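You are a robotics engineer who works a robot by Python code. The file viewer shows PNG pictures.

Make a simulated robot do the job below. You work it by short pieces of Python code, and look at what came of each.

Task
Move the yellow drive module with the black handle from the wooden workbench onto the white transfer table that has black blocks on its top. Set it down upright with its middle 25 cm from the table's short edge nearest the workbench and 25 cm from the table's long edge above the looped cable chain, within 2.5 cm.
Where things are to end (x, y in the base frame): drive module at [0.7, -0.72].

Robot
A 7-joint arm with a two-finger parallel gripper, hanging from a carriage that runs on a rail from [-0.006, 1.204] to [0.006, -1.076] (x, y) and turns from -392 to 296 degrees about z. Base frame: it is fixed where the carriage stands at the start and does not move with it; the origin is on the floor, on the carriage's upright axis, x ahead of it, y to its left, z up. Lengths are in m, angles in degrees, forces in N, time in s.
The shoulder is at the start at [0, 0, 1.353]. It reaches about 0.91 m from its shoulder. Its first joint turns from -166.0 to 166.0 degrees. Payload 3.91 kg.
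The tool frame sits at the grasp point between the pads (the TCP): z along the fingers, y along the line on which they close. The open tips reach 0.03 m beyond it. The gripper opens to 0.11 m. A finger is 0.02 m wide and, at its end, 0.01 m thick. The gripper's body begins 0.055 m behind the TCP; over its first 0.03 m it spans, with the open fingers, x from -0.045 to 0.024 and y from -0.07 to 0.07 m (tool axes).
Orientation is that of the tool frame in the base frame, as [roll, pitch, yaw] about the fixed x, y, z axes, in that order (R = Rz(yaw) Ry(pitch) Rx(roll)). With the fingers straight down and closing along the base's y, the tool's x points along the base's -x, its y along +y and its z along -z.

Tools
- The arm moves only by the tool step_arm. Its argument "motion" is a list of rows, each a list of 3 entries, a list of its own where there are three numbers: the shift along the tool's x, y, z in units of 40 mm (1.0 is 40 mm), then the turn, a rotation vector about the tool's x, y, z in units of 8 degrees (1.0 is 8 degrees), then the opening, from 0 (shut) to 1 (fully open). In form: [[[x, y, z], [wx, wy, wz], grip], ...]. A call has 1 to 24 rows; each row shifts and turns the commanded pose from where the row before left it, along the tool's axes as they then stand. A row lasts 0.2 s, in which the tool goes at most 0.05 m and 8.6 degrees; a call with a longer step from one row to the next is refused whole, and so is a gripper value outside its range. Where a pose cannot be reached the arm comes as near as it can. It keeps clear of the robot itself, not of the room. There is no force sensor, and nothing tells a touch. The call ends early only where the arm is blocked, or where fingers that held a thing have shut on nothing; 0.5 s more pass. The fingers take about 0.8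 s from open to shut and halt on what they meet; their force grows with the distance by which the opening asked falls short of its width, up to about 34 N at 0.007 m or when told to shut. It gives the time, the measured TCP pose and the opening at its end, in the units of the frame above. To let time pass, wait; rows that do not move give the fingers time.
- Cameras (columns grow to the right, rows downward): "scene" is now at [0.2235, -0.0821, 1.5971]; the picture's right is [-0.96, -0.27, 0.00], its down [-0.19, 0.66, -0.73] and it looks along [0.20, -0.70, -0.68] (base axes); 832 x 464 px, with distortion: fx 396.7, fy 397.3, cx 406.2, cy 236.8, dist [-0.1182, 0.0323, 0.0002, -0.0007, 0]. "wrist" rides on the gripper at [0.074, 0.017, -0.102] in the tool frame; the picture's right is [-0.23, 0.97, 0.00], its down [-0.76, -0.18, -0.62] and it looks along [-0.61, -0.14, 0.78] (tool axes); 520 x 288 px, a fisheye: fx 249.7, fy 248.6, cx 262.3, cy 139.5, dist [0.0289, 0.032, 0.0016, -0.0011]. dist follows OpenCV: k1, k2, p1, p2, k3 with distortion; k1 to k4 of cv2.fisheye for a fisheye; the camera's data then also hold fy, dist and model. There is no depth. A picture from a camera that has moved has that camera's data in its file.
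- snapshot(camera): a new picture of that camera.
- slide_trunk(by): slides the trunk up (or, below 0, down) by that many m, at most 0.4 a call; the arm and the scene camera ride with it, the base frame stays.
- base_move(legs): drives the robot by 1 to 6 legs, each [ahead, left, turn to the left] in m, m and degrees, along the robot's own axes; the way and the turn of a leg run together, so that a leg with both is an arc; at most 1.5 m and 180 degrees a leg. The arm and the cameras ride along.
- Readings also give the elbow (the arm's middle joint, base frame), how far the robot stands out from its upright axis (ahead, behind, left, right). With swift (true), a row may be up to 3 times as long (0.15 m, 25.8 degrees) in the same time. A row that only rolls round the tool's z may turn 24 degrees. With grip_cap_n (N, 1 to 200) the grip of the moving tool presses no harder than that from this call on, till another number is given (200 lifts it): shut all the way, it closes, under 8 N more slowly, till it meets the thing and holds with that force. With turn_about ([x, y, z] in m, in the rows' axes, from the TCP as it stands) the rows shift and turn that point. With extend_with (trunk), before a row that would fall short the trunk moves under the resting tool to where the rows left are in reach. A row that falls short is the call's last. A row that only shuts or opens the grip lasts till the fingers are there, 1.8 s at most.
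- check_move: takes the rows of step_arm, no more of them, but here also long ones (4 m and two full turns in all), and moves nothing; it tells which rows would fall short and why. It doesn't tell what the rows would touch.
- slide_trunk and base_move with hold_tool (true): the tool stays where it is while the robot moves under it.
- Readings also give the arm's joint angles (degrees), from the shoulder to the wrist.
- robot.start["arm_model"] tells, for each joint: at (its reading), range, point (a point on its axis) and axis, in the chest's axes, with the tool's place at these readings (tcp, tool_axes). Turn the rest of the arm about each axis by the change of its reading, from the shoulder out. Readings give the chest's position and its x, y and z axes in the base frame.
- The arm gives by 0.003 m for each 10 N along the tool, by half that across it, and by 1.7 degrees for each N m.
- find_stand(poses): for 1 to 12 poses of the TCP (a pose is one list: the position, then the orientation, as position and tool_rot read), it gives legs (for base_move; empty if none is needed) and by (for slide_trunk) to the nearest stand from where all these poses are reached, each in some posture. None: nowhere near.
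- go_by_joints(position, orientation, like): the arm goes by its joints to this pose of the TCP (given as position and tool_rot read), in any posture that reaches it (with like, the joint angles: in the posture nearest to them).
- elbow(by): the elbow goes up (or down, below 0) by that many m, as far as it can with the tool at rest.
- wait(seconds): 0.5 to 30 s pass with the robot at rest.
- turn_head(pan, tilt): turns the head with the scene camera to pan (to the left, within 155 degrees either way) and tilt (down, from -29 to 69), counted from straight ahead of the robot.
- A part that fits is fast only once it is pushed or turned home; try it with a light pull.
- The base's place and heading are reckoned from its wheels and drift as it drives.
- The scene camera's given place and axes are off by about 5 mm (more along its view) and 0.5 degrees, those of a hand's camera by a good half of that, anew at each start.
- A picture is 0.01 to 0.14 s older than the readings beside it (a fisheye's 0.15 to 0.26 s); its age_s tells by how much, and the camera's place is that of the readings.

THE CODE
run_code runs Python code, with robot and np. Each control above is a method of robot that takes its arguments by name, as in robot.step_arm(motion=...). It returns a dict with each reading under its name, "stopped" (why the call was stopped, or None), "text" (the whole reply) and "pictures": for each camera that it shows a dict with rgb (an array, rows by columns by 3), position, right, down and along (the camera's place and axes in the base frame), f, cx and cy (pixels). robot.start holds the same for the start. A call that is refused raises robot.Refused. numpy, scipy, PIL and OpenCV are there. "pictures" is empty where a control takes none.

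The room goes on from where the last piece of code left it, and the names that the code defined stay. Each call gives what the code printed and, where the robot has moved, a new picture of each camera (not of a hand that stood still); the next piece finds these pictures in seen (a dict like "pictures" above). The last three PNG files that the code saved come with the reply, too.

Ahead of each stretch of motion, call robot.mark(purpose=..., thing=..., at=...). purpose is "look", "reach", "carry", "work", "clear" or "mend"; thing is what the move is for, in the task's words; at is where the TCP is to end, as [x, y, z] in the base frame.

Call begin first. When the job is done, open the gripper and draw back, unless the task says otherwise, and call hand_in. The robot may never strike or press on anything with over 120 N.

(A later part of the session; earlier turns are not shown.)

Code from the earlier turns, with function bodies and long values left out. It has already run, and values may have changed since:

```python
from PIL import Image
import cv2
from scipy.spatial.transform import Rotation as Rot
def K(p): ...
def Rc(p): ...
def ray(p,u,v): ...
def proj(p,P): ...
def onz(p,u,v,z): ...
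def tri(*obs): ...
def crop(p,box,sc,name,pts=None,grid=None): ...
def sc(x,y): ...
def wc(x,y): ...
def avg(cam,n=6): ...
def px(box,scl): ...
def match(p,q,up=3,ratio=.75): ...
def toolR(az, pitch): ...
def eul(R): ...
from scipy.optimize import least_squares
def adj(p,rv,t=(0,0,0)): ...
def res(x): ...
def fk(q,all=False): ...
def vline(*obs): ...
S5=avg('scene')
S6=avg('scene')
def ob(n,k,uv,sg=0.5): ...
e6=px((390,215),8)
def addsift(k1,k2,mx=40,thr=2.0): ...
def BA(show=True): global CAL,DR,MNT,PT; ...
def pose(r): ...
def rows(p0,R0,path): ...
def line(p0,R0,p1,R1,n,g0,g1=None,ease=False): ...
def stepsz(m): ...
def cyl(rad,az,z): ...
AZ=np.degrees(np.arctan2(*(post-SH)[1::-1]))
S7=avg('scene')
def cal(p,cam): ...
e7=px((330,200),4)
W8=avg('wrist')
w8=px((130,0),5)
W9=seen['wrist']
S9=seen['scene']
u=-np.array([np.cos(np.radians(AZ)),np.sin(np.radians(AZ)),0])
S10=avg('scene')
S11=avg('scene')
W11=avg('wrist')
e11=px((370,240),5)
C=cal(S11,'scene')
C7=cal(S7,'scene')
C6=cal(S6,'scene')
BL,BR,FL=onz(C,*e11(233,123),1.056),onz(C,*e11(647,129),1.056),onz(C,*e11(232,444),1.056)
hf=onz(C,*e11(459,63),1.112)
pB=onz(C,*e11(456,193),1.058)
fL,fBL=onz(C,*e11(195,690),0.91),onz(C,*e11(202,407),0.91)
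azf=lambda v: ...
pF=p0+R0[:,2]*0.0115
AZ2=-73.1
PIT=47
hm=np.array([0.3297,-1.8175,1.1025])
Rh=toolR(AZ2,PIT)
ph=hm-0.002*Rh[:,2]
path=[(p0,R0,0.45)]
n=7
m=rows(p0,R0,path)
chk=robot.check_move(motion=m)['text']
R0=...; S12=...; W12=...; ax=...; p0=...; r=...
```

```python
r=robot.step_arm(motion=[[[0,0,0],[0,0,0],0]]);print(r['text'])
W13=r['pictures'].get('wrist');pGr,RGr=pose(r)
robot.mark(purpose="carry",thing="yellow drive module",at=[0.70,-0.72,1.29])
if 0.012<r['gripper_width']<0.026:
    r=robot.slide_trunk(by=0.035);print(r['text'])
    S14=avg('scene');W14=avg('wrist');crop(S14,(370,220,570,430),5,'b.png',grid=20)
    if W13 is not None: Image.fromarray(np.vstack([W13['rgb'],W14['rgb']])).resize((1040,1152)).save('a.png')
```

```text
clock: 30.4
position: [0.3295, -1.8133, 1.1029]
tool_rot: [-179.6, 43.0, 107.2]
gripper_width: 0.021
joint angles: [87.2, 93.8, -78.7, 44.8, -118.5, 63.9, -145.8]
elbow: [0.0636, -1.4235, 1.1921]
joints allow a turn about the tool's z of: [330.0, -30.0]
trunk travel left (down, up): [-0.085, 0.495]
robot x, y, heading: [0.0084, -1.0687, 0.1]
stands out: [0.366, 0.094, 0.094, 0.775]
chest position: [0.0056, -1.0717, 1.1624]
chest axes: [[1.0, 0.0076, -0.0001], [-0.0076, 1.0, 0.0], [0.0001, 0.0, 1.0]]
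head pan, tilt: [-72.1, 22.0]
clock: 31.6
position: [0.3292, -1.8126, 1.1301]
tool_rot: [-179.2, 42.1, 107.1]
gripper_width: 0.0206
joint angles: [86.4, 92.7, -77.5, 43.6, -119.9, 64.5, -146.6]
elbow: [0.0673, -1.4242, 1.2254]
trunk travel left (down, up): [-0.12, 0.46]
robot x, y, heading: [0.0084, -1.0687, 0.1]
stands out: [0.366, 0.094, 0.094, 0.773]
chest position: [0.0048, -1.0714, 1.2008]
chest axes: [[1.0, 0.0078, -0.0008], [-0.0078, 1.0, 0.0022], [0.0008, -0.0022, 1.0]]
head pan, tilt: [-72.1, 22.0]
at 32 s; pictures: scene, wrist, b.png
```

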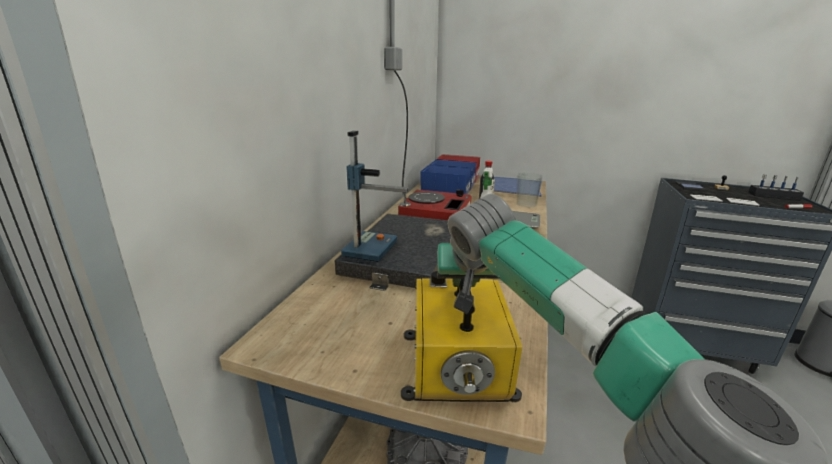

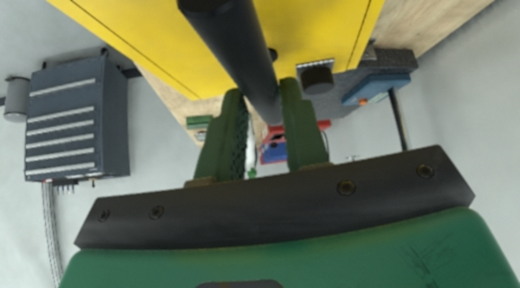

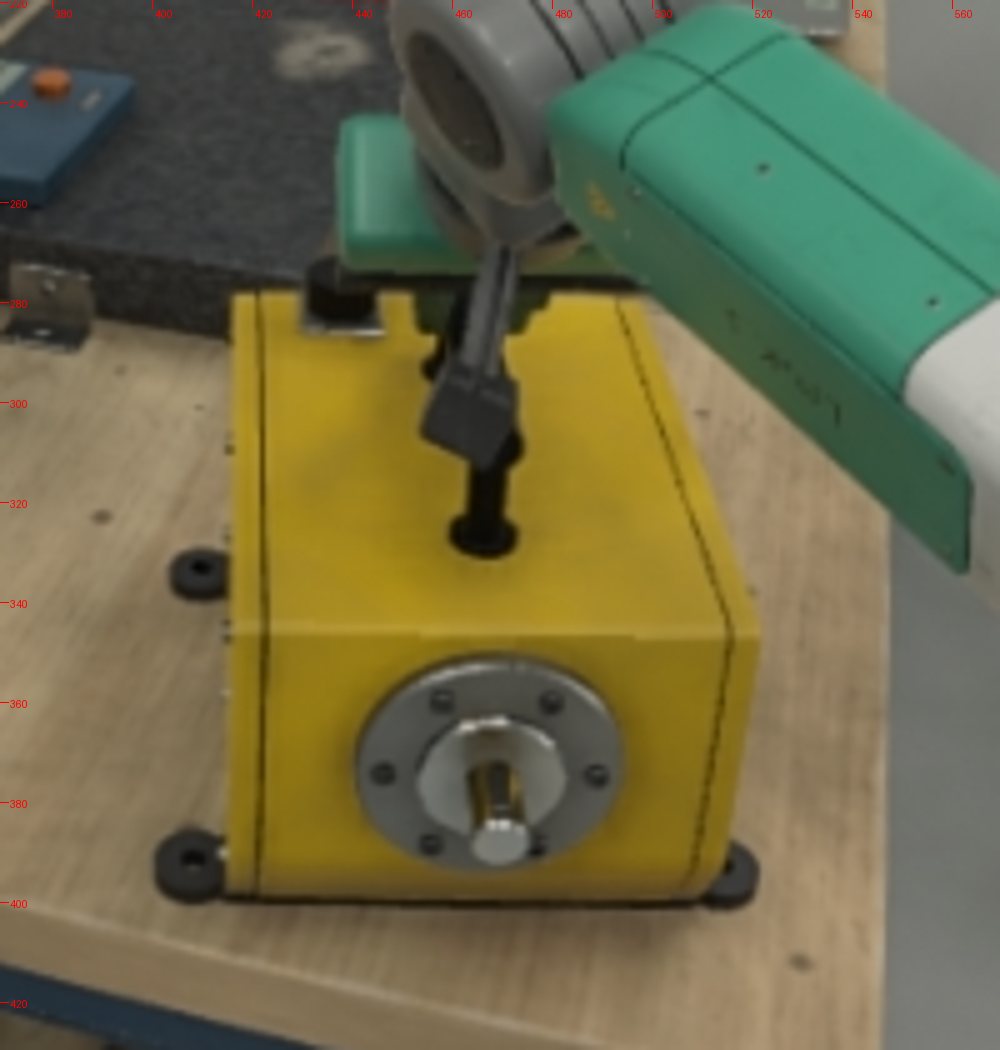

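```python
def dforce(q0,q1,dcmd=(0,0,0)):
    pa,Ra=fk(q0);pb,Rb=fk(q1);d=pb-pa-np.array(dcmd);dt=Rb.T@d;F=Rb@(dt/np.array([.00015,.00015,.0003]))
    return d*1000,F,np.degrees(Rot.from_matrix(Rb@Ra.T).as_rotvec())
print('lift',dforce([87.2,93.8,-78.7,44.8,-118.5,63.9,-145.8],[86.4,92.7,-77.5,43.6,-119.9,64.5,-146.6]))
qg=[82.3,86.4,-83.1,32.6,-137.2,24.4,-138.1]
print('drag1',dforce(qg,[94.8,84.5,-81.9,58.7,-148.8,37.9,-125.9],u*.05+[0,0,.009]))
print('drag2',dforce(qg,[110.2,81.2,-82.7,90.1,-157.0,51.8,-116.7],u*.15+[0,0,.004]))
# module model: s along axis (away), l to the left, h up ; origin at bottom centre
def modpts(x,Pm): return Rot.from_euler('xyz',x[3:],degrees=True).apply(Pm)+x[:3]
e14=px((370,220),5)
V={'7':(S7,e7,dict(BL=(370,149),BR=(659,175),FL=(294,323),fL=(285,511),fR=(656,555),b1=(392,437),b2=(430,386),b6=(425,493),sh=(457,478))),
'10':(S10,e7,dict(BL=(354,182),BR=(655,198),FL=(311,382),fL=(294,573),fR=(683,600),b1=(419,495),b2=(461,440),b6=(455,552))),
'11':(S11,e11,dict(BL=(233,123),BR=(647,129),FL=(232,444),fL=(195,690),fBL=(202,407),b1=(389,593),b2=(450,516),b6=(437,666))),
'12':(S12,e11,dict(BL=(233,121),FL=(232,442),FR=(773,447),fL=(195,688),fBL=(202,405),b1=(388,590),b2=(450,514),b6=(437,664),sh=(509,655))),
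'14':(S14,e14,dict(BL=(231,292),BR=(640,297),FL=(229,631),FR=(760,636),fL=(194,858),fBL=(201,568),b1=(383,774),b2=(442,702),b6=(431,845),sh=(499,843)))}
for k,(p,f,dd) in V.items():
    C=cal(p,'scene');A_,B_,F_=onz(C,*f(*dd['BL']),1.056),onz(C,*f(*dd['FL']),1.056),onz(C,*f(*dd['fL']),0.91)
    axx=(A_-B_)/np.linalg.norm(A_-B_);print(k,A_,B_,F_,round(np.linalg.norm(A_-B_),4),round((F_-B_)@axx,4))
for k,p in dict(W8=W8,W9=W9,W11=W11,W12=W12,W14=W14).items(): print(k,p['position'])
print(robot.snapshot(camera='wrist')['text'])
crop(W14,(130,0,390,200),5,'a.png',grid=20)
```

```text
lift (array([ 0.0065, -0.7552, -9.7688]), array([ -4.6421,  11.6256, -46.0859]), array([ 0.6645,  0.6455, -0.2033]))
drag1 (array([ 0.2348, -2.0311, -7.0764]), array([ -3.6862,  -1.3087, -42.3697]), array([ 1.7078,  0.8346, -0.7551]))
drag2 (array([ 1.56  , -2.6556, -2.4491]), array([  5.7266,  -7.056 , -12.2113]), array([ 1.387 ,  0.6678, -0.3019]))
7 [ 0.4817 -2.0556  1.056 ] [ 0.4541 -1.8237  1.056 ] [ 0.4736 -1.8663  0.91  ] 0.2335 0.0446
10 [ 0.4759 -2.0028  1.056 ] [ 0.4278 -1.7724  1.056 ] [ 0.4502 -1.8145  0.91  ] 0.2353 0.0458
11 [ 0.4521 -1.9069  1.056 ] [ 0.3832 -1.6798  1.056 ] [ 0.4078 -1.72    0.91  ] 0.2373 0.0457
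12 [ 0.4515 -1.9061  1.056 ] [ 0.3826 -1.679   1.056 ] [ 0.4072 -1.7193  0.91  ] 0.2373 0.0458
14 [ 0.4513 -1.9038  1.056 ] [ 0.3822 -1.6759  1.056 ] [ 0.4066 -1.7166  0.91  ] 0.2381 0.046
W8 [ 0.3356 -1.7654  1.0404]
W9 [ 0.3352 -1.7655  1.0403]
W11 [ 0.2746 -1.6311  1.0475]
W12 [ 0.3101 -1.6901  1.1257]
W14 [ 0.3095 -1.6886  1.1547]
taken
at 32 s; pictures: a.png
```

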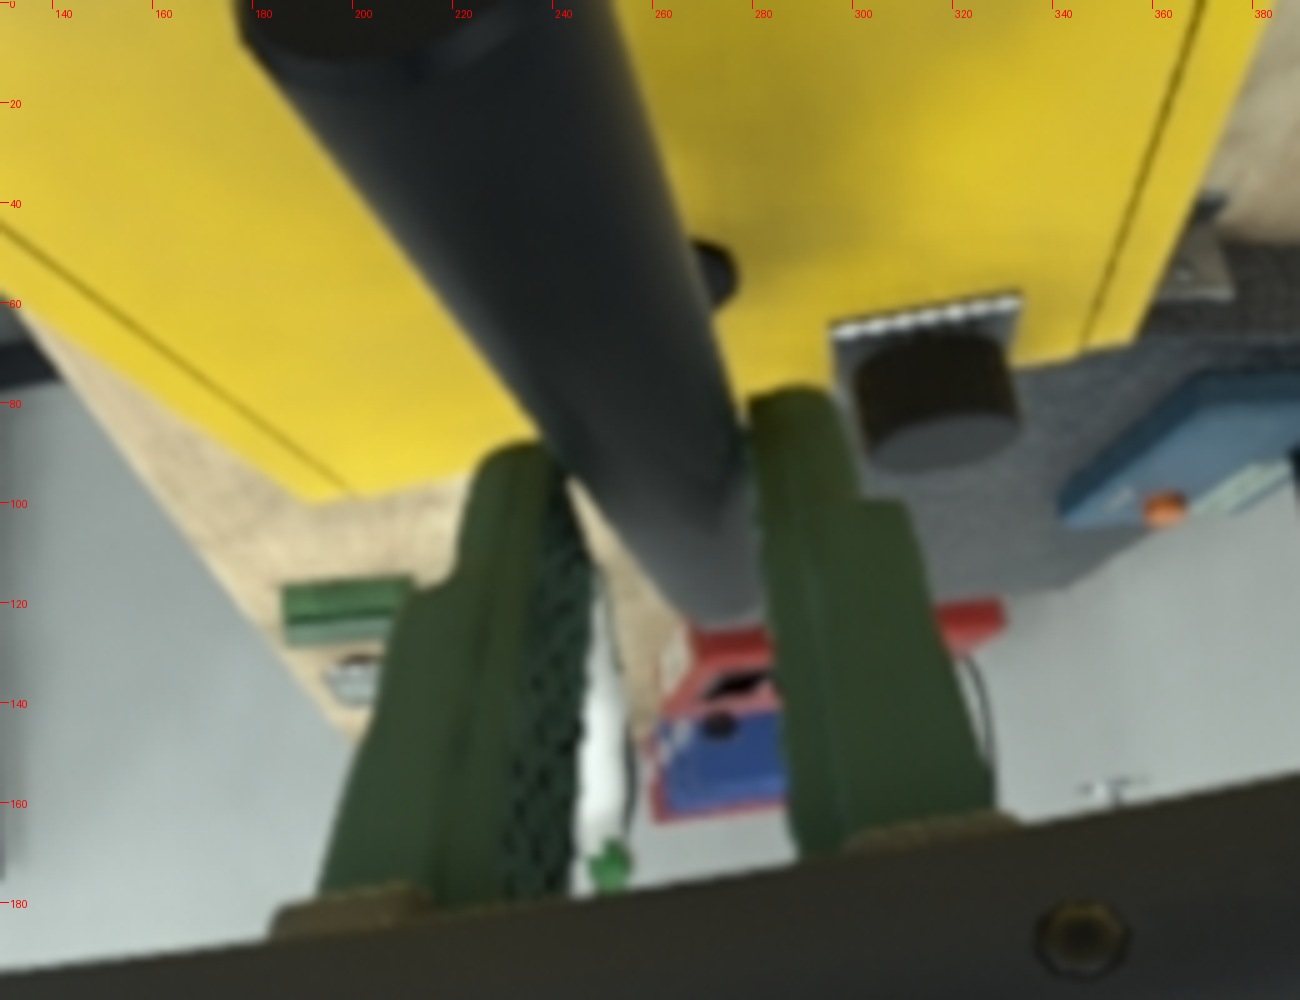

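```python
r14=r
robot.mark(purpose="mend",thing="yellow drive module's black handle (grip slid, let go)",at=[0.329,-1.813,1.139])
r=robot.step_arm(motion=[[[0,0,0],[0,0,0],0.42]]);print(r['text'])
S15=avg('scene');W15=avg('wrist')
print(dforce(r['joint angles'],r14['joint angles']))
def track(p,q,pts,win=15):
    g=lambda p:cv2.resize(cv2.cvtColor(p['rgb'],cv2.COLOR_RGB2GRAY),None,fx=2,fy=2,interpolation=cv2.INTER_CUBIC)
    P_=(np.array(pts,np.float32)+.5)*2-.5
    o,st,er=cv2.calcOpticalFlowPyrLK(g(p),g(q),P_.reshape(-1,1,2),None,winSize=(2*win+1,2*win+1),maxLevel=3)
    return (o.reshape(-1,2)+.5)/2-.5
pts=[(393,58),(353,134),(222,358),(545,440),(650,353),(467,312),(439,245),(520,345),(560,320),(612,385),(740,402)]
print(np.c_[pts,track(S14,S15,pts,8)-pts])
Image.fromarray(np.vstack([W14['rgb'],W15['rgb']])).resize((1040,1152)).save('a.png')
```

```text
clock: 32.5
position: [0.3277, -1.8143, 1.1395]
tool_rot: [180.0, 43.2, 106.8]
gripper_width: 0.0466
joint angles: [87.4, 92.9, -77.2, 45.2, -120.1, 64.2, -145.7]
elbow: [0.0622, -1.4241, 1.2265]
joints allow a turn about the tool's z of: [330.0, -30.0]
trunk travel left (down, up): [-0.12, 0.46]
robot x, y, heading: [0.0084, -1.0687, 0.1]
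stands out: [0.365, 0.094, 0.094, 0.779]
chest position: [0.0058, -1.0722, 1.1995]
chest axes: [[1.0, 0.0077, 0.0], [-0.0077, 1.0, 0.0001], [0.0, -0.0001, 1.0]]
head pan, tilt: [-72.1, 22.0]
(array([ 1.5535, -0.0359, -7.1062]), array([  6.9791,  11.7712, -33.649 ]), array([0.7165, 0.8937, 0.0102]))
[[393.      58.      -0.0579   1.0646]
 [353.     134.      -0.0317   1.0917]
 [222.     358.      -0.3517   1.6258]
 [545.     440.       0.3622   1.7249]
 [650.     353.       4.9053  -2.9327]
 [467.     312.       0.313   -1.1864]
 [439.     245.       1.0818  -3.5707]
 [520.     345.       0.2368   1.5565]
 [560.     320.       5.1307  -1.4334]
 [612.     385.       5.9731  -1.0193]
 [740.     402.       9.2542  -0.6456]]
at 32 s; pictures: scene, wrist, a.png
```

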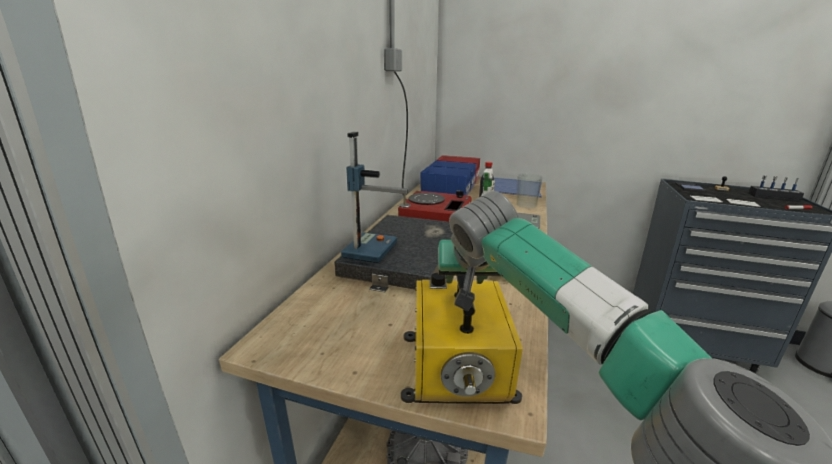

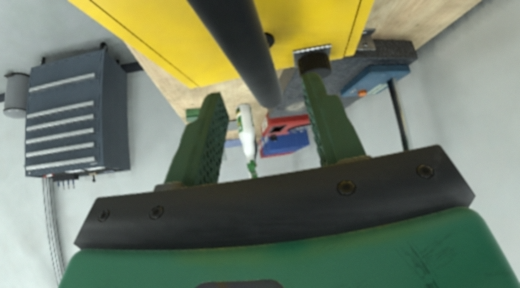

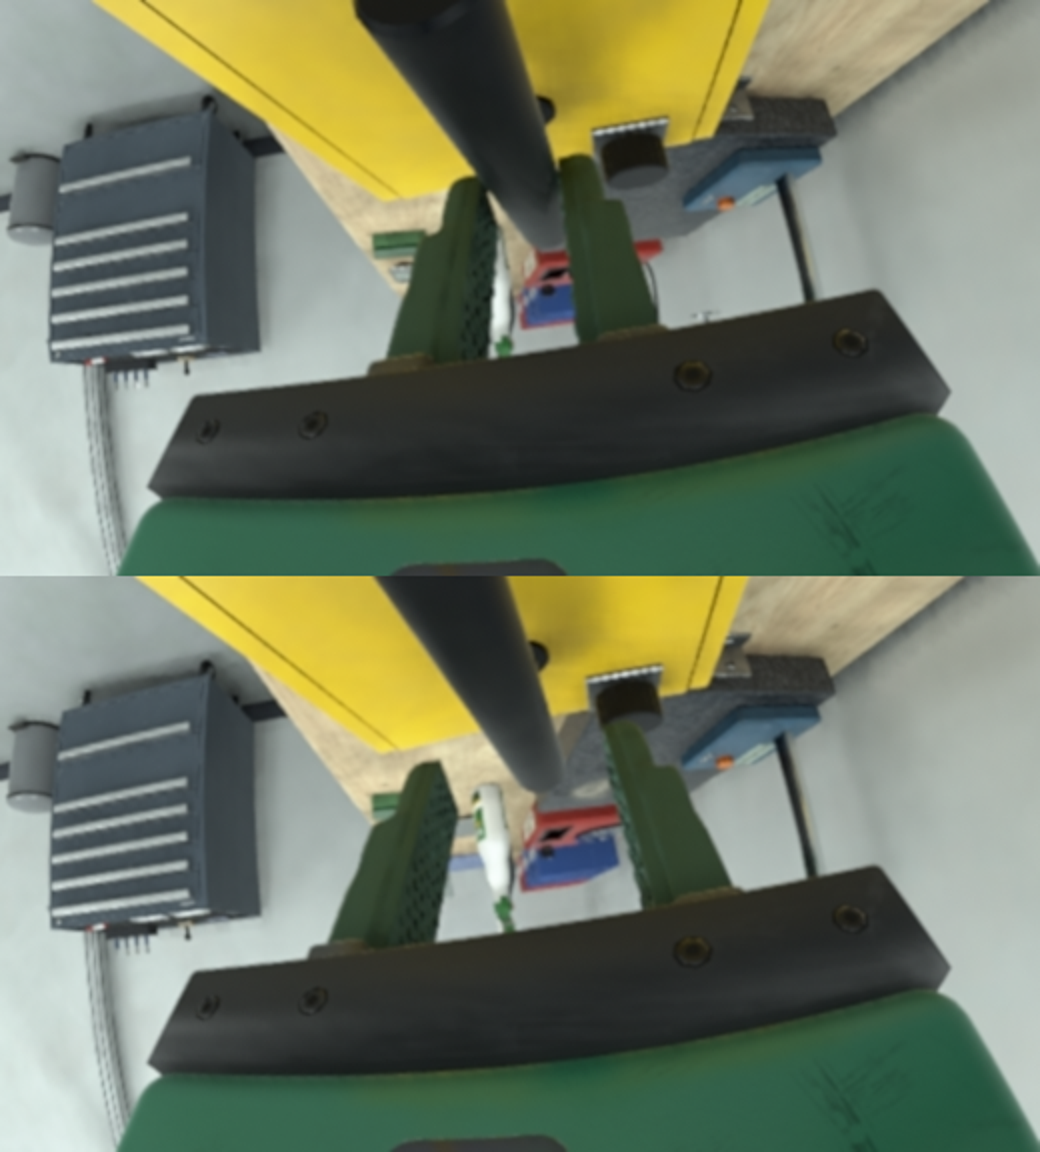

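```python
p0,R0=pose(r);Cw=cal(W15,'wrist')
for uv in [(438,145),(473,195),(96,198),(74,243),(480,212),(60,280),(515,275)]:
    o_,d_=ray(Cw,*uv);o_=R0.T@(o_-p0);d_=R0.T@d_;print(uv,o_+d_*(0.024-o_[0])/d_[0],o_+d_*(0.018-o_[0])/d_[0])
# bar ends from W12
C12=cal(W12,'wrist')
o_,d_=ray(C12,*w8(437,385));print('near end',o_+d_*((hm-0.069*ax-o_)@ax)/(d_@ax),hm-0.069*ax, 'dist by size',0.0105/np.sin(np.arccos(ray(C12,*w8(241,420))[1]@ray(C12,*w8(632,350))[1])/2),((hm-0.069*ax-o_)@ax)/(d_@ax))
o_,d_=ray(C12,*w8(737,710));print('far end',o_+d_*((hm+0.069*ax-o_)@ax)/(d_@ax),hm+0.069*ax)
lat=np.array([-ax[1],ax[0],0])
def rolled(phi,al=47,off=0.006,up=0,h=None):
    h=hm if h is None else h
    Rr=Rot.from_rotvec(ax*np.radians(phi)).as_matrix();Rb=toolR(AZ2,al)
    return h+Rr@(-off*Rb[:,2]+[0,0,up]),Rr@Rb
for phi in (45,50,55,60,-55):
    p,R=rolled(phi)
    body=np.array([[x,y,z] for x in(-.024,.024) for y in(-.07,.07) for z in(-.055,-.085)]);tips=np.array([[x,y,.03] for x in(-.01,.01) for y in(-.027,.027)])
    print(phi,'wrist',p-0.205*R[:,2],'body z',(body@R.T+p)[:,2].min().round(4),'tip z',(tips@R.T+p)[:,2].min().round(4),
      robot.check_move(motion=rows(p0,R0,[(*rolled(phi*t,up=0.033*(1-t)),0.35) for t in np.linspace(.1,1,10)]))['text'])
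```

```text
(438, 145) [ 0.024   0.061  -0.0581] [ 0.018   0.0659 -0.0525]
(473, 195) [ 0.024   0.0609 -0.0769] [ 0.018   0.0658 -0.0736]
(96, 198) [ 0.024  -0.0534 -0.0568] [ 0.018  -0.0622 -0.0511]
(74, 243) [ 0.024  -0.0532 -0.0759] [ 0.018  -0.062  -0.0725]
(480, 212) [ 0.024   0.0599 -0.0817] [ 0.018   0.0646 -0.079 ]
(60, 280) [ 0.024  -0.052  -0.0888] [ 0.018  -0.0606 -0.087 ]
(515, 275) [ 0.024   0.0596 -0.0976] [ 0.018   0.0642 -0.0967]
near end [ 0.3109 -1.7511  1.1001] [ 0.3096 -1.7515  1.1025] dist by size 0.06751104733311797 0.06711557399254185
far end [ 0.3523 -1.8828  1.1011] [ 0.3498 -1.8835  1.1025]
45 wrist [ 0.1835 -1.7115  1.2116] body z 1.073 tip z 1.0662 every row is in reach
50 wrist [ 0.1748 -1.7142  1.2017] body z 1.067 tip z 1.0662 every row is in reach
55 wrist [ 0.1669 -1.7166  1.191 ] body z 1.0614 tip z 1.0664 every row is in reach
60 wrist [ 0.16   -1.7187  1.1797] body z 1.056 tip z 1.0669 every row is in reach
-55 wrist [ 0.4088 -1.6431  1.191 ] body z 1.0614 tip z 1.0664 every row is in reach
at 32 s; pictures: scene, wrist
```

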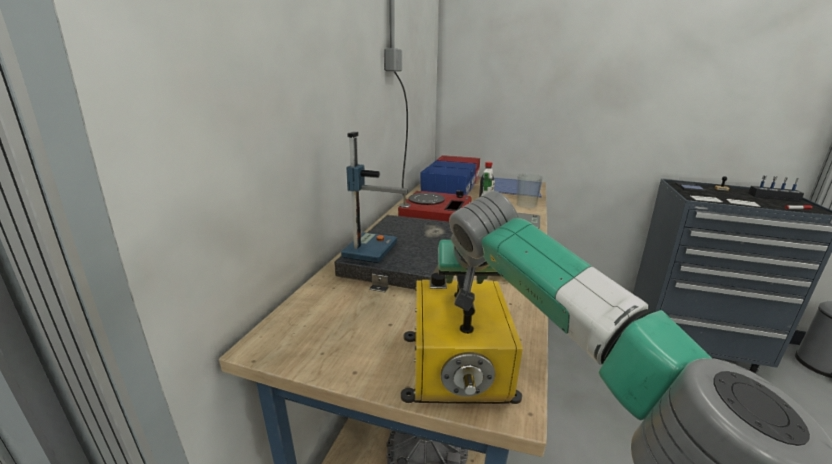

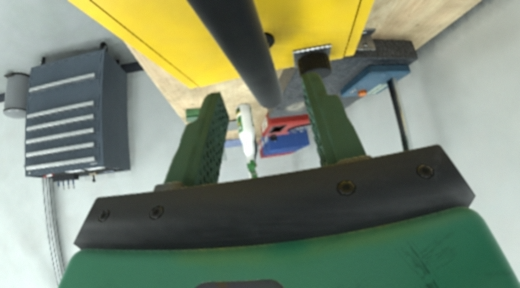

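```python
hm=np.array([0.3314,-1.8172,1.1010]);PHI=57
path=[(*rolled(PHI*(0.5*t+0.5*(3*t*t-2*t**3)),up=0.033*(1-t)**1.5),0.42-0.10*t) for t in np.linspace(.1,1,10)]
m=rows(p0,R0,path);print(stepsz(m))
robot.mark(purpose="mend",thing="yellow drive module's black handle (grip anew, one finger under the bar)",at=path[-1][0].tolist())
r=robot.step_arm(motion=m);print(path[-1][0],eul(path[-1][1]),r['text'])
S16=avg('scene');W16=avg('wrist');p0,R0=pose(r)
crop(W16,(130,0,390,200),5,'a.png',pts=proj(cal(W16,'wrist'),[p0,hm-0.069*ax,hm+0.069*ax]),grid=20);crop(S16,(380,220,620,430),5,'b.png',grid=20)
```

```text
(np.float64(0.006039279829868269), np.float64(7.068))
[ 0.3267 -1.8144  1.1034] [115.40522390668654, 21.804633986199427, 68.87199870923943] clock: 35.2
position: [0.3276, -1.813, 1.1033]
tool_rot: [115.6, 21.8, 69.0]
gripper_width: 0.0361
joint angles: [96.6, 73.5, -54.7, 51.0, -94.1, 44.9, -147.9]
elbow: [-0.0007, -1.4186, 1.1182]
joints allow a turn about the tool's z of: [320.0, -20.0]
trunk travel left (down, up): [-0.12, 0.46]
robot x, y, heading: [0.0084, -1.0687, 0.1]
stands out: [0.358, 0.094, 0.094, 0.77]
chest position: [0.0058, -1.0723, 1.1995]
chest axes: [[1.0, 0.0077, 0.0], [-0.0077, 1.0, 0.0], [0.0, 0.0, 1.0]]
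head pan, tilt: [-72.1, 22.0]
at 35 s; pictures: scene, wrist, a.png, b.png
```

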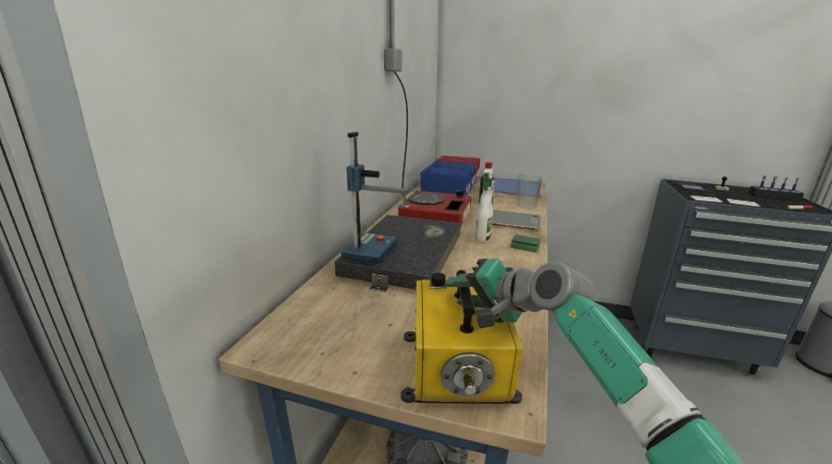

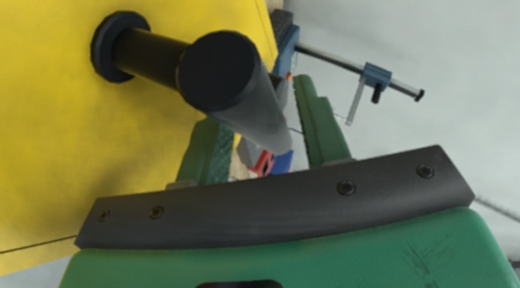

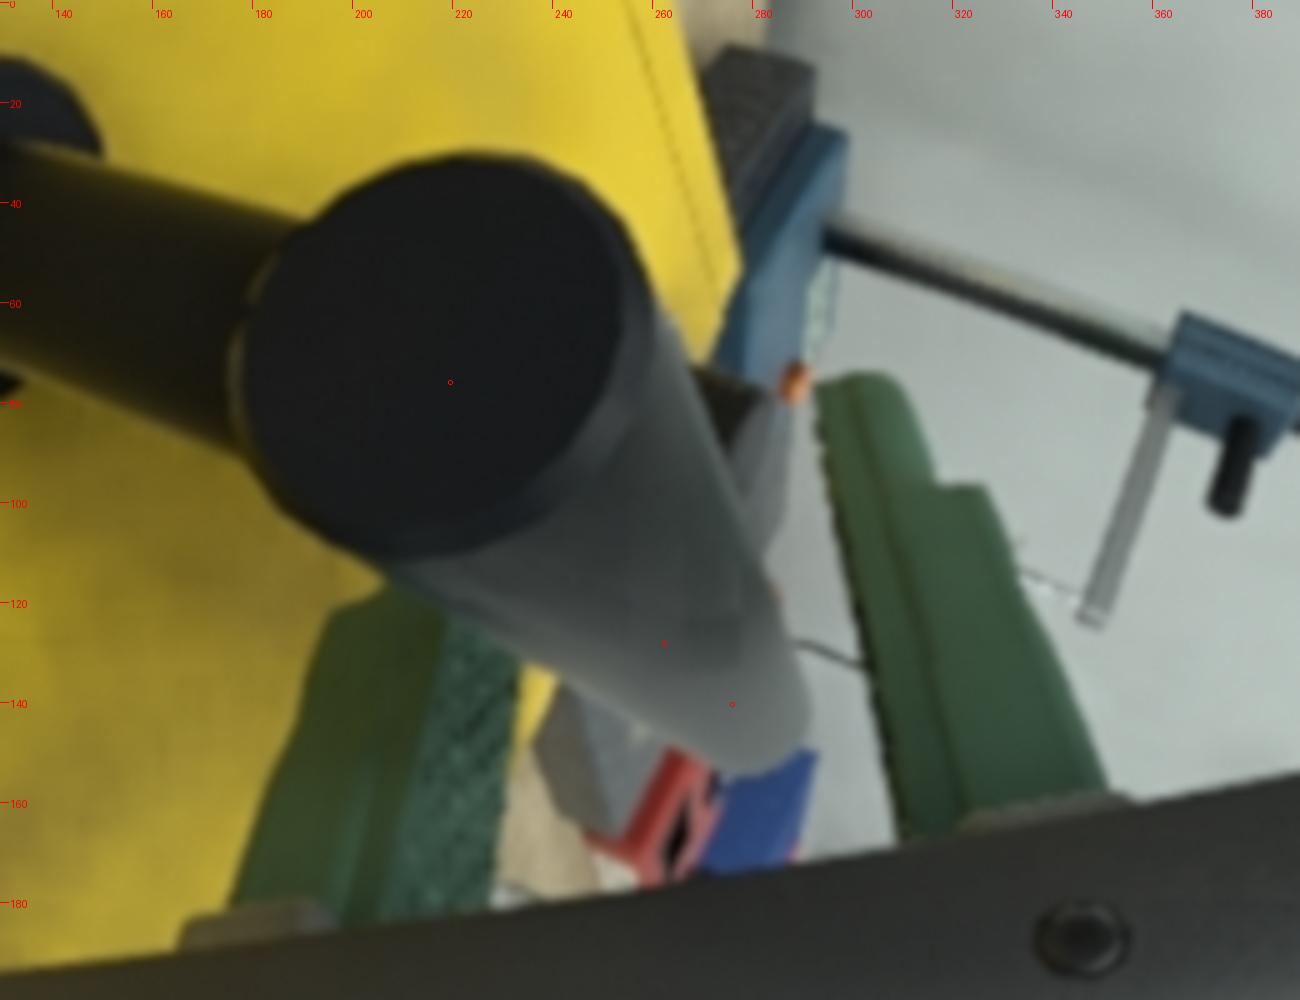

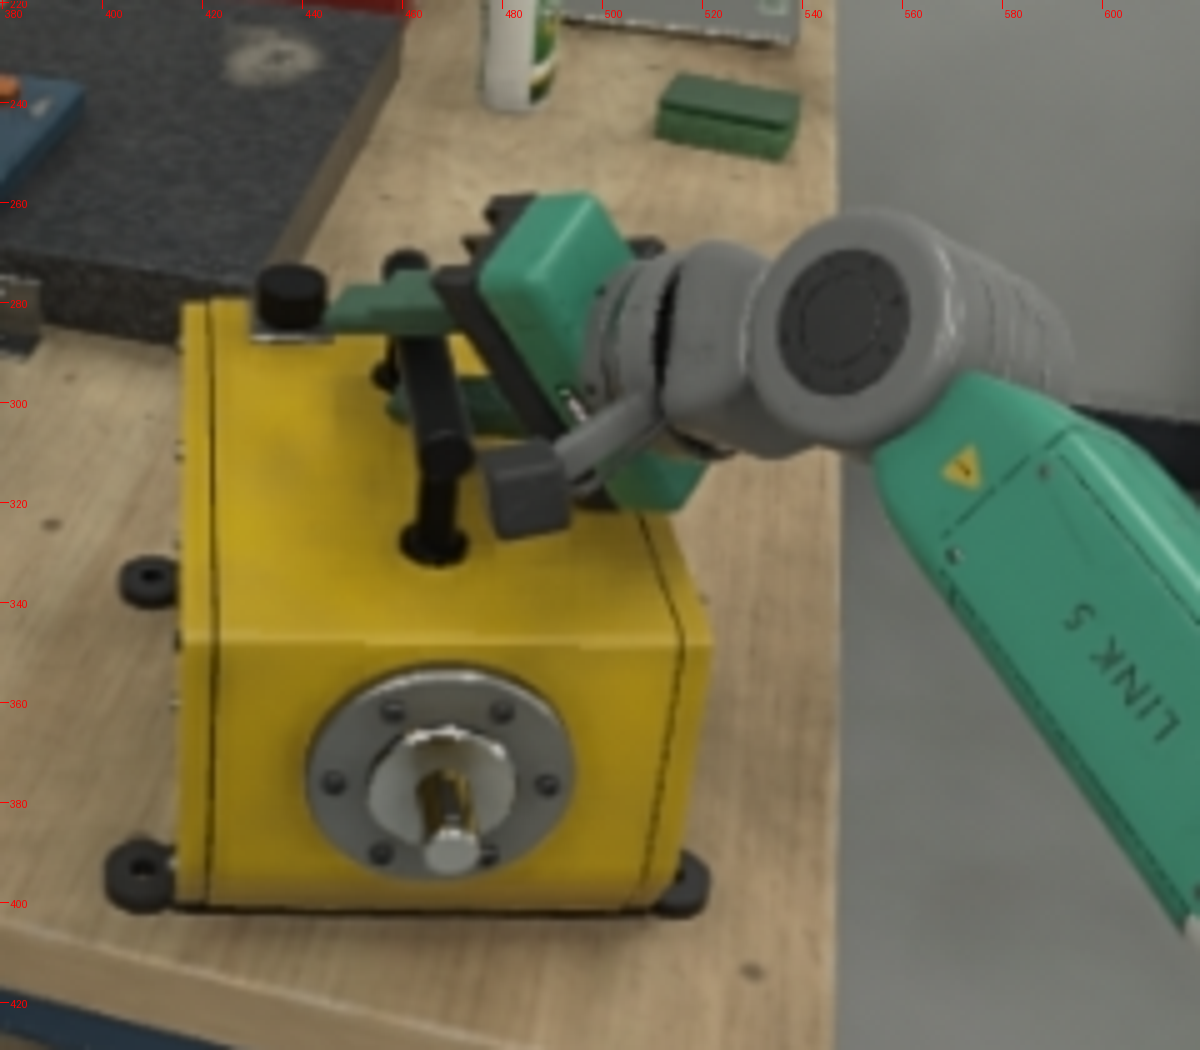

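```python
r=robot.step_arm(motion=[[[0,0,0],[0,0,0],0]]);print(r['text'])
r17=r;S17=avg('scene');W17=avg('wrist')
robot.mark(purpose="carry",thing="yellow drive module",at=[0.70,-0.72,1.29])
if 0.015<r['gripper_width']<0.026:
    r=robot.slide_trunk(by=0.016);print(r['text']);r18=r
    S18=avg('scene');W18=avg('wrist');crop(S18,(380,220,620,430),5,'b.png',grid=20)
    Image.fromarray(np.vstack([W17['rgb'],W18['rgb']])).resize((1040,1152)).save('a.png')
    print(dforce(r17['joint angles'],r18['joint angles']))
    pts=[(393,58),(222,360),(545,442),(530,414),(390,324),(408,395),(409,336),(517,396),(417,281),(446,376),(485,318),(548,284)]
    print(np.c_[pts,track(S17,S18,pts,7)-pts])
```

```text
clock: 35.8
position: [0.329, -1.8137, 1.103]
tool_rot: [115.5, 21.8, 69.0]
gripper_width: 0.0208
joint angles: [96.6, 73.5, -54.7, 51.1, -94.1, 44.9, -147.9]
elbow: [-0.0007, -1.4186, 1.1182]
joints allow a turn about the tool's z of: [320.0, -20.0]
trunk travel left (down, up): [-0.12, 0.46]
robot x, y, heading: [0.0084, -1.0687, 0.1]
stands out: [0.354, 0.094, 0.094, 0.769]
chest position: [0.006, -1.0724, 1.1995]
chest axes: [[1.0, 0.0077, 0.0002], [-0.0077, 1.0, -0.0001], [-0.0002, 0.0001, 1.0]]
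head pan, tilt: [-72.1, 22.0]
clock: 36.5
position: [0.3271, -1.8105, 1.1033]
tool_rot: [115.7, 21.6, 68.9]
gripper_width: 0.0209
joint angles: [96.2, 72.4, -54.0, 50.6, -94.5, 44.6, -148.9]
elbow: [0.0003, -1.419, 1.1262]
trunk travel left (down, up): [-0.136, 0.444]
robot x, y, heading: [0.0084, -1.0687, 0.1]
stands out: [0.354, 0.094, 0.094, 0.766]
chest position: [0.0048, -1.0699, 1.2134]
chest axes: [[1.0, 0.0075, -0.001], [-0.0075, 1.0, 0.0026], [0.0011, -0.0026, 1.0]]
head pan, tilt: [-72.1, 22.0]
(array([  0.5739,  -0.5075, -11.1463]), array([ -9.6002,   4.8489, -67.4231]), array([ 0.1354, -0.0771, -0.0478]))
[[393.      58.      -0.2437   2.432 ]
 [222.     360.       0.8438   3.3341]
 [545.     442.      -1.8395   3.0472]
 [530.     414.      -1.826    3.0668]
 [390.     324.      -0.1794   2.7708]
 [408.     395.      -0.5529   3.7349]
 [409.     336.      -0.0937   3.3837]
 [517.     396.      -1.4432   4.2144]
 [417.     281.      -0.1413   4.0309]
 [446.     376.      -1.0608   4.6984]
 [485.     318.      -1.1963   6.261 ]
 [548.     284.      -2.6229   6.5455]]
at 36 s; pictures: scene, wrist, b.png, a.png
```

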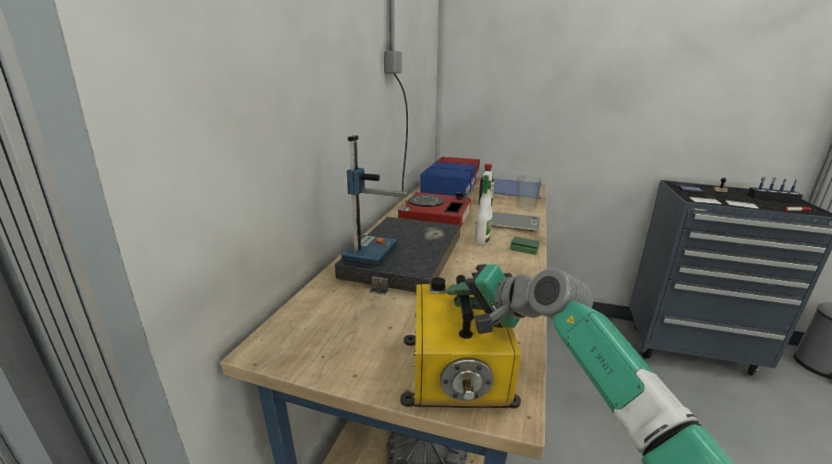

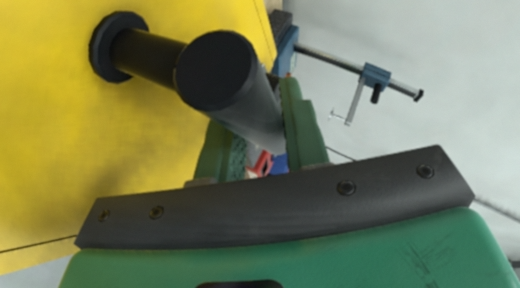

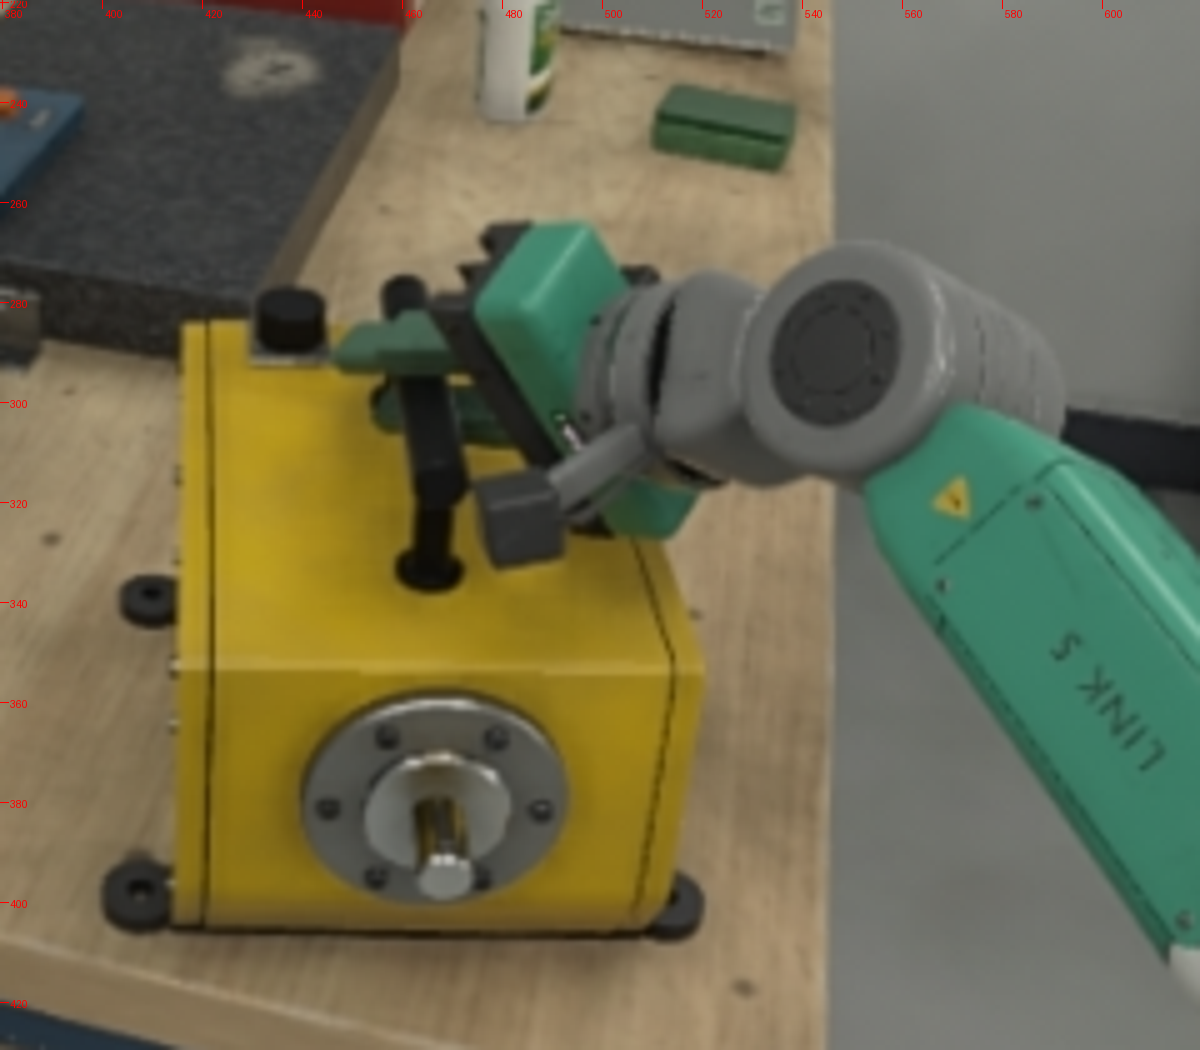

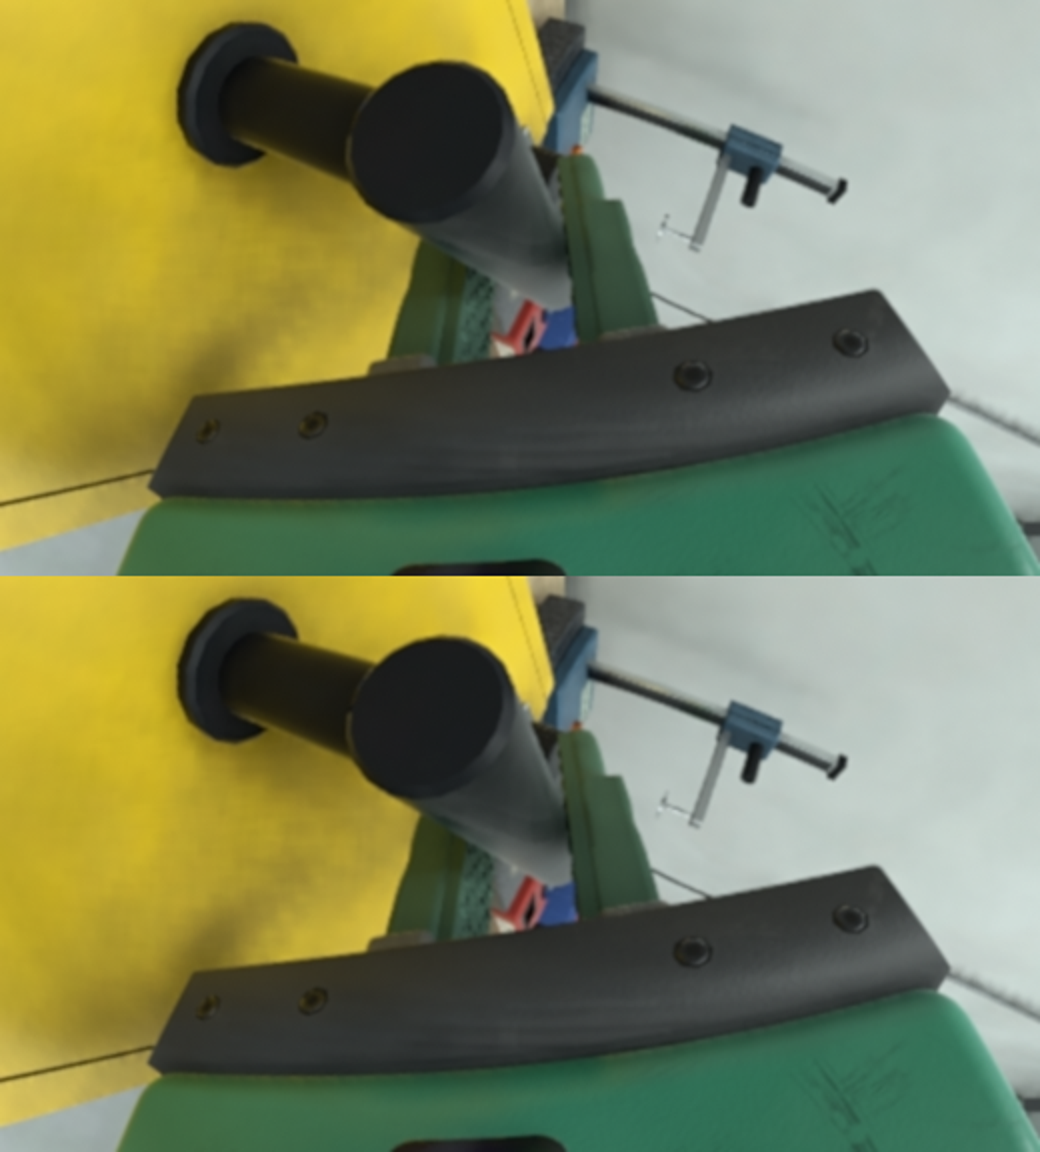

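```python
stat=np.array([v for n,v in PT.items() if n[0]=='_' and (v[1]<-2.12 or v[0]>0.6) and np.linalg.norm(v)<5])
def cammotion(p,q):
    C=cal(p,'scene');X=np.vstack([stat]+[onz(C7,*uv,0.90) for uv in [(217,347),(549,428),(533,398.5),(353.5,357.5),(389,311)]])
    uv=proj(C,X);ok=(uv[:,0]>15)&(uv[:,0]<815)&(uv[:,1]>15)&(uv[:,1]<450)&~((uv[:,0]>400)&(uv[:,1]>190)&(uv[:,1]<400)&(uv[:,0]<620))&~((uv[:,0]>560)&(uv[:,1]>290));X=X[ok];uv=uv[ok]
    u2=track(p,q,uv,6)
    def mv(x):
        D=dict(C);Rr=Rot.from_rotvec(x[3:]*1e-3).as_matrix();D['position']=C['position']+x[:3]*1e-3
        for k in('right','down','along'):D[k]=Rr@C[k]
        return D
    o=least_squares(lambda x:(proj(mv(x),X)-u2).ravel(),np.zeros(6),loss='cauchy',f_scale=.1)
    print(len(X),'cam mm',o.x[:3],'mrad',o.x[3:],'med',np.median(abs(o.fun)));return C,mv(o.x)
cammotion(S15,S14)
Ca,Cb=cammotion(S17,S18)
mp=[((408,395),.908),((409,336),.908),((517,396),.908),((417,281),1.055),((446,376),1.0),((489,376.5),1.0),((458,361.5),1.033),((480,361.5),1.033),((456,390),.967),((470,389),1.0),((466,329),1.058),((438,279),1.072)]
uv=np.array([x[0] for x in mp],float);X=np.array([onz(Ca,*x[0],x[1]) for x in mp]);u2=track(S17,S18,uv,4)
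print(u2-proj(Cb,X))
o=least_squares(lambda x:(proj(Cb,X+x*1e-3)-u2).ravel(),np.zeros(3));print('module shift mm',o.x,np.std(o.fun))
o=least_squares(lambda x:(proj(Cb,Rot.from_rotvec(x[3:]*1e-3).apply(X-hm)+hm+x[:3]*1e-3)-u2).ravel(),np.zeros(6));print('module shift mm, mrad',o.x,np.std(o.fun))
print('drag1');cammotion(S9,S10);print('drag2');cammotion(S12,S11)
pts=[(420,95),(376,73),(377,95),(282,14),(100,20),(95,70),(143,24),(222,32)];print(track(W17,W18,pts,6)-pts)
```

```text
80 cam mm [-0.5606  1.4269 -0.2724] mrad [2.2671 0.7452 0.2083] med 0.08077571592927768
80 cam mm [-0.6993  1.6051 12.5442] mrad [ 2.0748  0.9338 -0.3839] med 0.15168095262964698
[[-0.1917  0.4862]
 [ 0.3085  0.5015]
 [-0.021   1.0467]
 [ 0.2167  0.3242]
 [-0.2851  0.6487]
 [-0.2248  1.1814]
 [-0.453   0.7554]
 [-0.3092  1.0176]
 [-0.3781  1.0083]
 [-0.3925  1.3032]
 [ 0.4479  0.4914]
 [ 0.3688  0.7131]]
module shift mm [-0.1375  1.3474 -0.7905] 0.28004353844560426
module shift mm, mrad [-0.8377  1.9166 -0.229   0.5901 -1.3881 -6.0887] 0.16474329165117776
drag1
88 cam mm [-0.4942  0.3402  0.9242] mrad [ 0.4081  0.5976 -0.313 ] med 0.07219603083841264
drag2
88 cam mm [ 0.0944 -0.3864  0.1148] mrad [-0.6565 -0.5029  0.0056] med 0.08184990323681518
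[[-0.0533 -0.0701]
 [ 0.5904  0.3491]
 [-0.0074 -0.0192]
 [ 0.1065  0.2885]
 [ 0.3534 -0.3495]
 [ 0.1673 -0.0827]
 [ 0.0949  0.0474]
 [-0.4442 -0.3504]]
at 36 s; pictures: none, as the robot has not moved
```

```python
A,B=match(S7,S5,ratio=.8);L=[]
for u_,v_ in zip(A,B):
    if np.linalg.norm(u_-v_)<8: continue
    X,_=tri((cal(S7,'scene'),*u_),(cal(S5,'scene'),*v_))
    if np.linalg.norm(proj(cal(S5,'scene'),X)[0]-v_)<0.7 and (X[1]<-2.12 or X[0]>0.6) and all(np.linalg.norm(X-y)>0.02 for y in L): L.append(X)
stat=np.array(L);print(len(stat))
def cammotion(p,q):
    C=cal(p,'scene');X=np.vstack([stat]+[onz(C7,*uv,0.90) for uv in [(217,347),(549,428),(533,398.5),(353.5,357.5),(389,311)]])
    uv=proj(C,X);ok=(uv[:,0]>15)&(uv[:,0]<815)&(uv[:,1]>15)&(uv[:,1]<450)&~((uv[:,0]>400)&(uv[:,1]>180)&(uv[:,1]<390)&(uv[:,0]<620))&~((uv[:,0]>560)&(uv[:,1]>290));X=X[ok];uv=uv[ok]
    u2=track(p,q,uv,12)
    def mv(x):
        D=dict(C);Rr=Rot.from_rotvec(x[3:]*1e-3).as_matrix();D['position']=C['position']+x[:3]*1e-3
        for k in('right','down','along'):D[k]=Rr@C[k]
        return D
    o=least_squares(lambda x:(proj(mv(x),X)-u2).ravel(),np.zeros(6),loss='soft_l1',f_scale=.1)
    o=least_squares(lambda x:(proj(mv(x),X)-u2).ravel(),o.x,loss='cauchy',f_scale=.1)
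    print(len(X),'cam mm',o.x[:3],'mrad',o.x[3:],'med',np.median(abs(o.fun)));return C,mv(o.x)
for n_,p_,q_ in [('6-7',S6,S7),('7-12',S7,S12),('12-15',S12,S15),('15-14',S15,S14),('15-17',S15,S17),('17-18',S17,S18)]:
    print(n_,end=' ');cammotion(p_,q_)
pts=[(439,241),(452,212),(495,196),(492,256),(525,249),(559,275),(562,325)]
print('12-15',track(S12,S15,pts,8)-pts);print('12-14',track(S12,S14,pts,8)-pts)
pts=[(495,260),(477,272),(548,284),(572,314),(588,313),(570,330)]
print('17-18',track(S17,S18,pts,8)-pts)
def jac(q):
    p,_=fk(q);return np.array([(fk(np.array(q)+np.eye(7)[i]*.01)[0]-p)/np.radians(.01) for i in range(7)])
print(jac(r14['joint angles'])[:,2],jac(r18['joint angles'])[:,2])
```

```text
202
6-7 109 cam mm [-0.1746  0.0639 -1.1389] mrad [0.2116 0.0659 0.1925] med 0.052948237957892275
7-12 110 cam mm [ 0.0746 -0.0662  1.1497] mrad [-0.0279  0.0682 -0.177 ] med 0.057292202322116736
12-15 109 cam mm [ 5.5398 -4.7234 36.2179] mrad [ 0.6527  1.642  -2.2935] med 0.19399960903444935
15-14 109 cam mm [-0.043   1.1747  0.1245] mrad [ 2.5959  1.1683 -0.0758] med 0.06925387189028243
15-17 109 cam mm [ 0.1542 -0.0852 -0.1917] mrad [-0.2626 -0.1736  0.0776] med 0.04033111048175897
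17-18 109 cam mm [-0.5545  1.5876 12.375 ] mrad [ 1.983   1.1115 -0.4415] med 0.11583872766004788
12-15 [[  0.8509   0.8859]
 [  1.4133   1.4858]
 [-57.2636 -56.3688]
 [  0.9579   2.4808]
 [  1.5356   2.9378]
 [  1.4711   3.7535]
 [  0.7684   3.1001]]
12-14 [[-0.2084  4.4623]
 [-0.3719  4.1104]
 [-1.252   4.6678]
 [-1.5976  4.5524]
 [-2.1572  4.7074]
 [-3.2933  5.2644]
 [-3.3503  4.6264]]
17-18 [[-1.0447  6.0569]
 [-0.9301  5.8637]
 [-2.1878  6.5204]
 [-2.0781  6.2062]
 [-1.7788  6.2396]
 [-2.3955  5.9676]]
[ 0.      0.7625  0.2706  0.0774 -0.0701 -0.1139 -0.    ] [ 0.      0.705   0.3776  0.3007  0.0758 -0.1536  0.    ]
at 36 s; pictures: none, as the robot has not moved
```

```python
r=robot.slide_trunk(by=0.008);print(r['text']);r19=r
S19=avg('scene');W19=avg('wrist');crop(S19,(380,220,620,430),5,'b.png',grid=20)
Image.fromarray(np.vstack([W18['rgb'],W19['rgb']])).resize((1040,1152)).save('a.png')
print(dforce(r17['joint angles'],r19['joint angles']))
pts=[(393,60),(222,363),(543,445),(528,417),(390,327),(408,399),(409,339),(516,400),(417,285),(445,381),(484,324),(546,290),(494,266)]
print(np.c_[pts,track(S18,S19,pts,7)-pts])
pts=[(420,95),(376,73),(377,95),(282,14),(100,20),(95,70),(143,24),(222,32)];print(track(W18,W19,pts,6)-pts)
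```

```text
clock: 37.4
position: [0.326, -1.8106, 1.1238]
tool_rot: [116.2, 20.8, 69.1]
gripper_width: 0.0208
joint angles: [96.4, 73.8, -54.1, 50.7, -94.4, 46.0, -147.1]
elbow: [-0.0016, -1.4199, 1.1455]
trunk travel left (down, up): [-0.144, 0.436]
robot x, y, heading: [0.0085, -1.0687, 0.1]
stands out: [0.352, 0.094, 0.094, 0.765]
chest position: [0.0055, -1.0704, 1.2211]
chest axes: [[1.0, 0.0077, -0.0012], [-0.0077, 1.0, 0.0028], [0.0012, -0.0028, 1.0]]
head pan, tilt: [-72.1, 22.0]
(array([-1.3277, -0.0206,  2.2781]), array([-3.7613, -3.2289, 12.5138]), array([ 1.0274,  0.0335, -0.1193]))
[[393.      60.       0.1461   1.3793]
 [222.     363.       0.894    1.849 ]
 [543.     445.      -0.815    2.3806]
 [528.     417.      20.4572 -17.5142]
 [390.     327.       0.0671   1.9474]
 [408.     399.       7.6648   1.6436]
 [409.     339.       2.7975   3.537 ]
 [516.     400.       9.5646  -7.0854]
 [417.     285.      -0.6295   0.5691]
 [445.     381.       7.7477  -4.7925]
 [484.     324.       1.8329  -9.1138]
 [546.     290.       3.1287  -9.6486]
 [494.     266.       1.5761  -8.1818]]
[[-1.4208 -0.8424]
 [-0.7066 -0.1155]
 [-1.7112 -0.5946]
 [-1.4144  0.4155]
 [-7.5921 12.9034]
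 [-4.6377 14.3658]
 [-6.0192 10.612 ]
 [-0.9475  9.1132]]
at 37 s; pictures: scene, wrist, b.png, a.png
```

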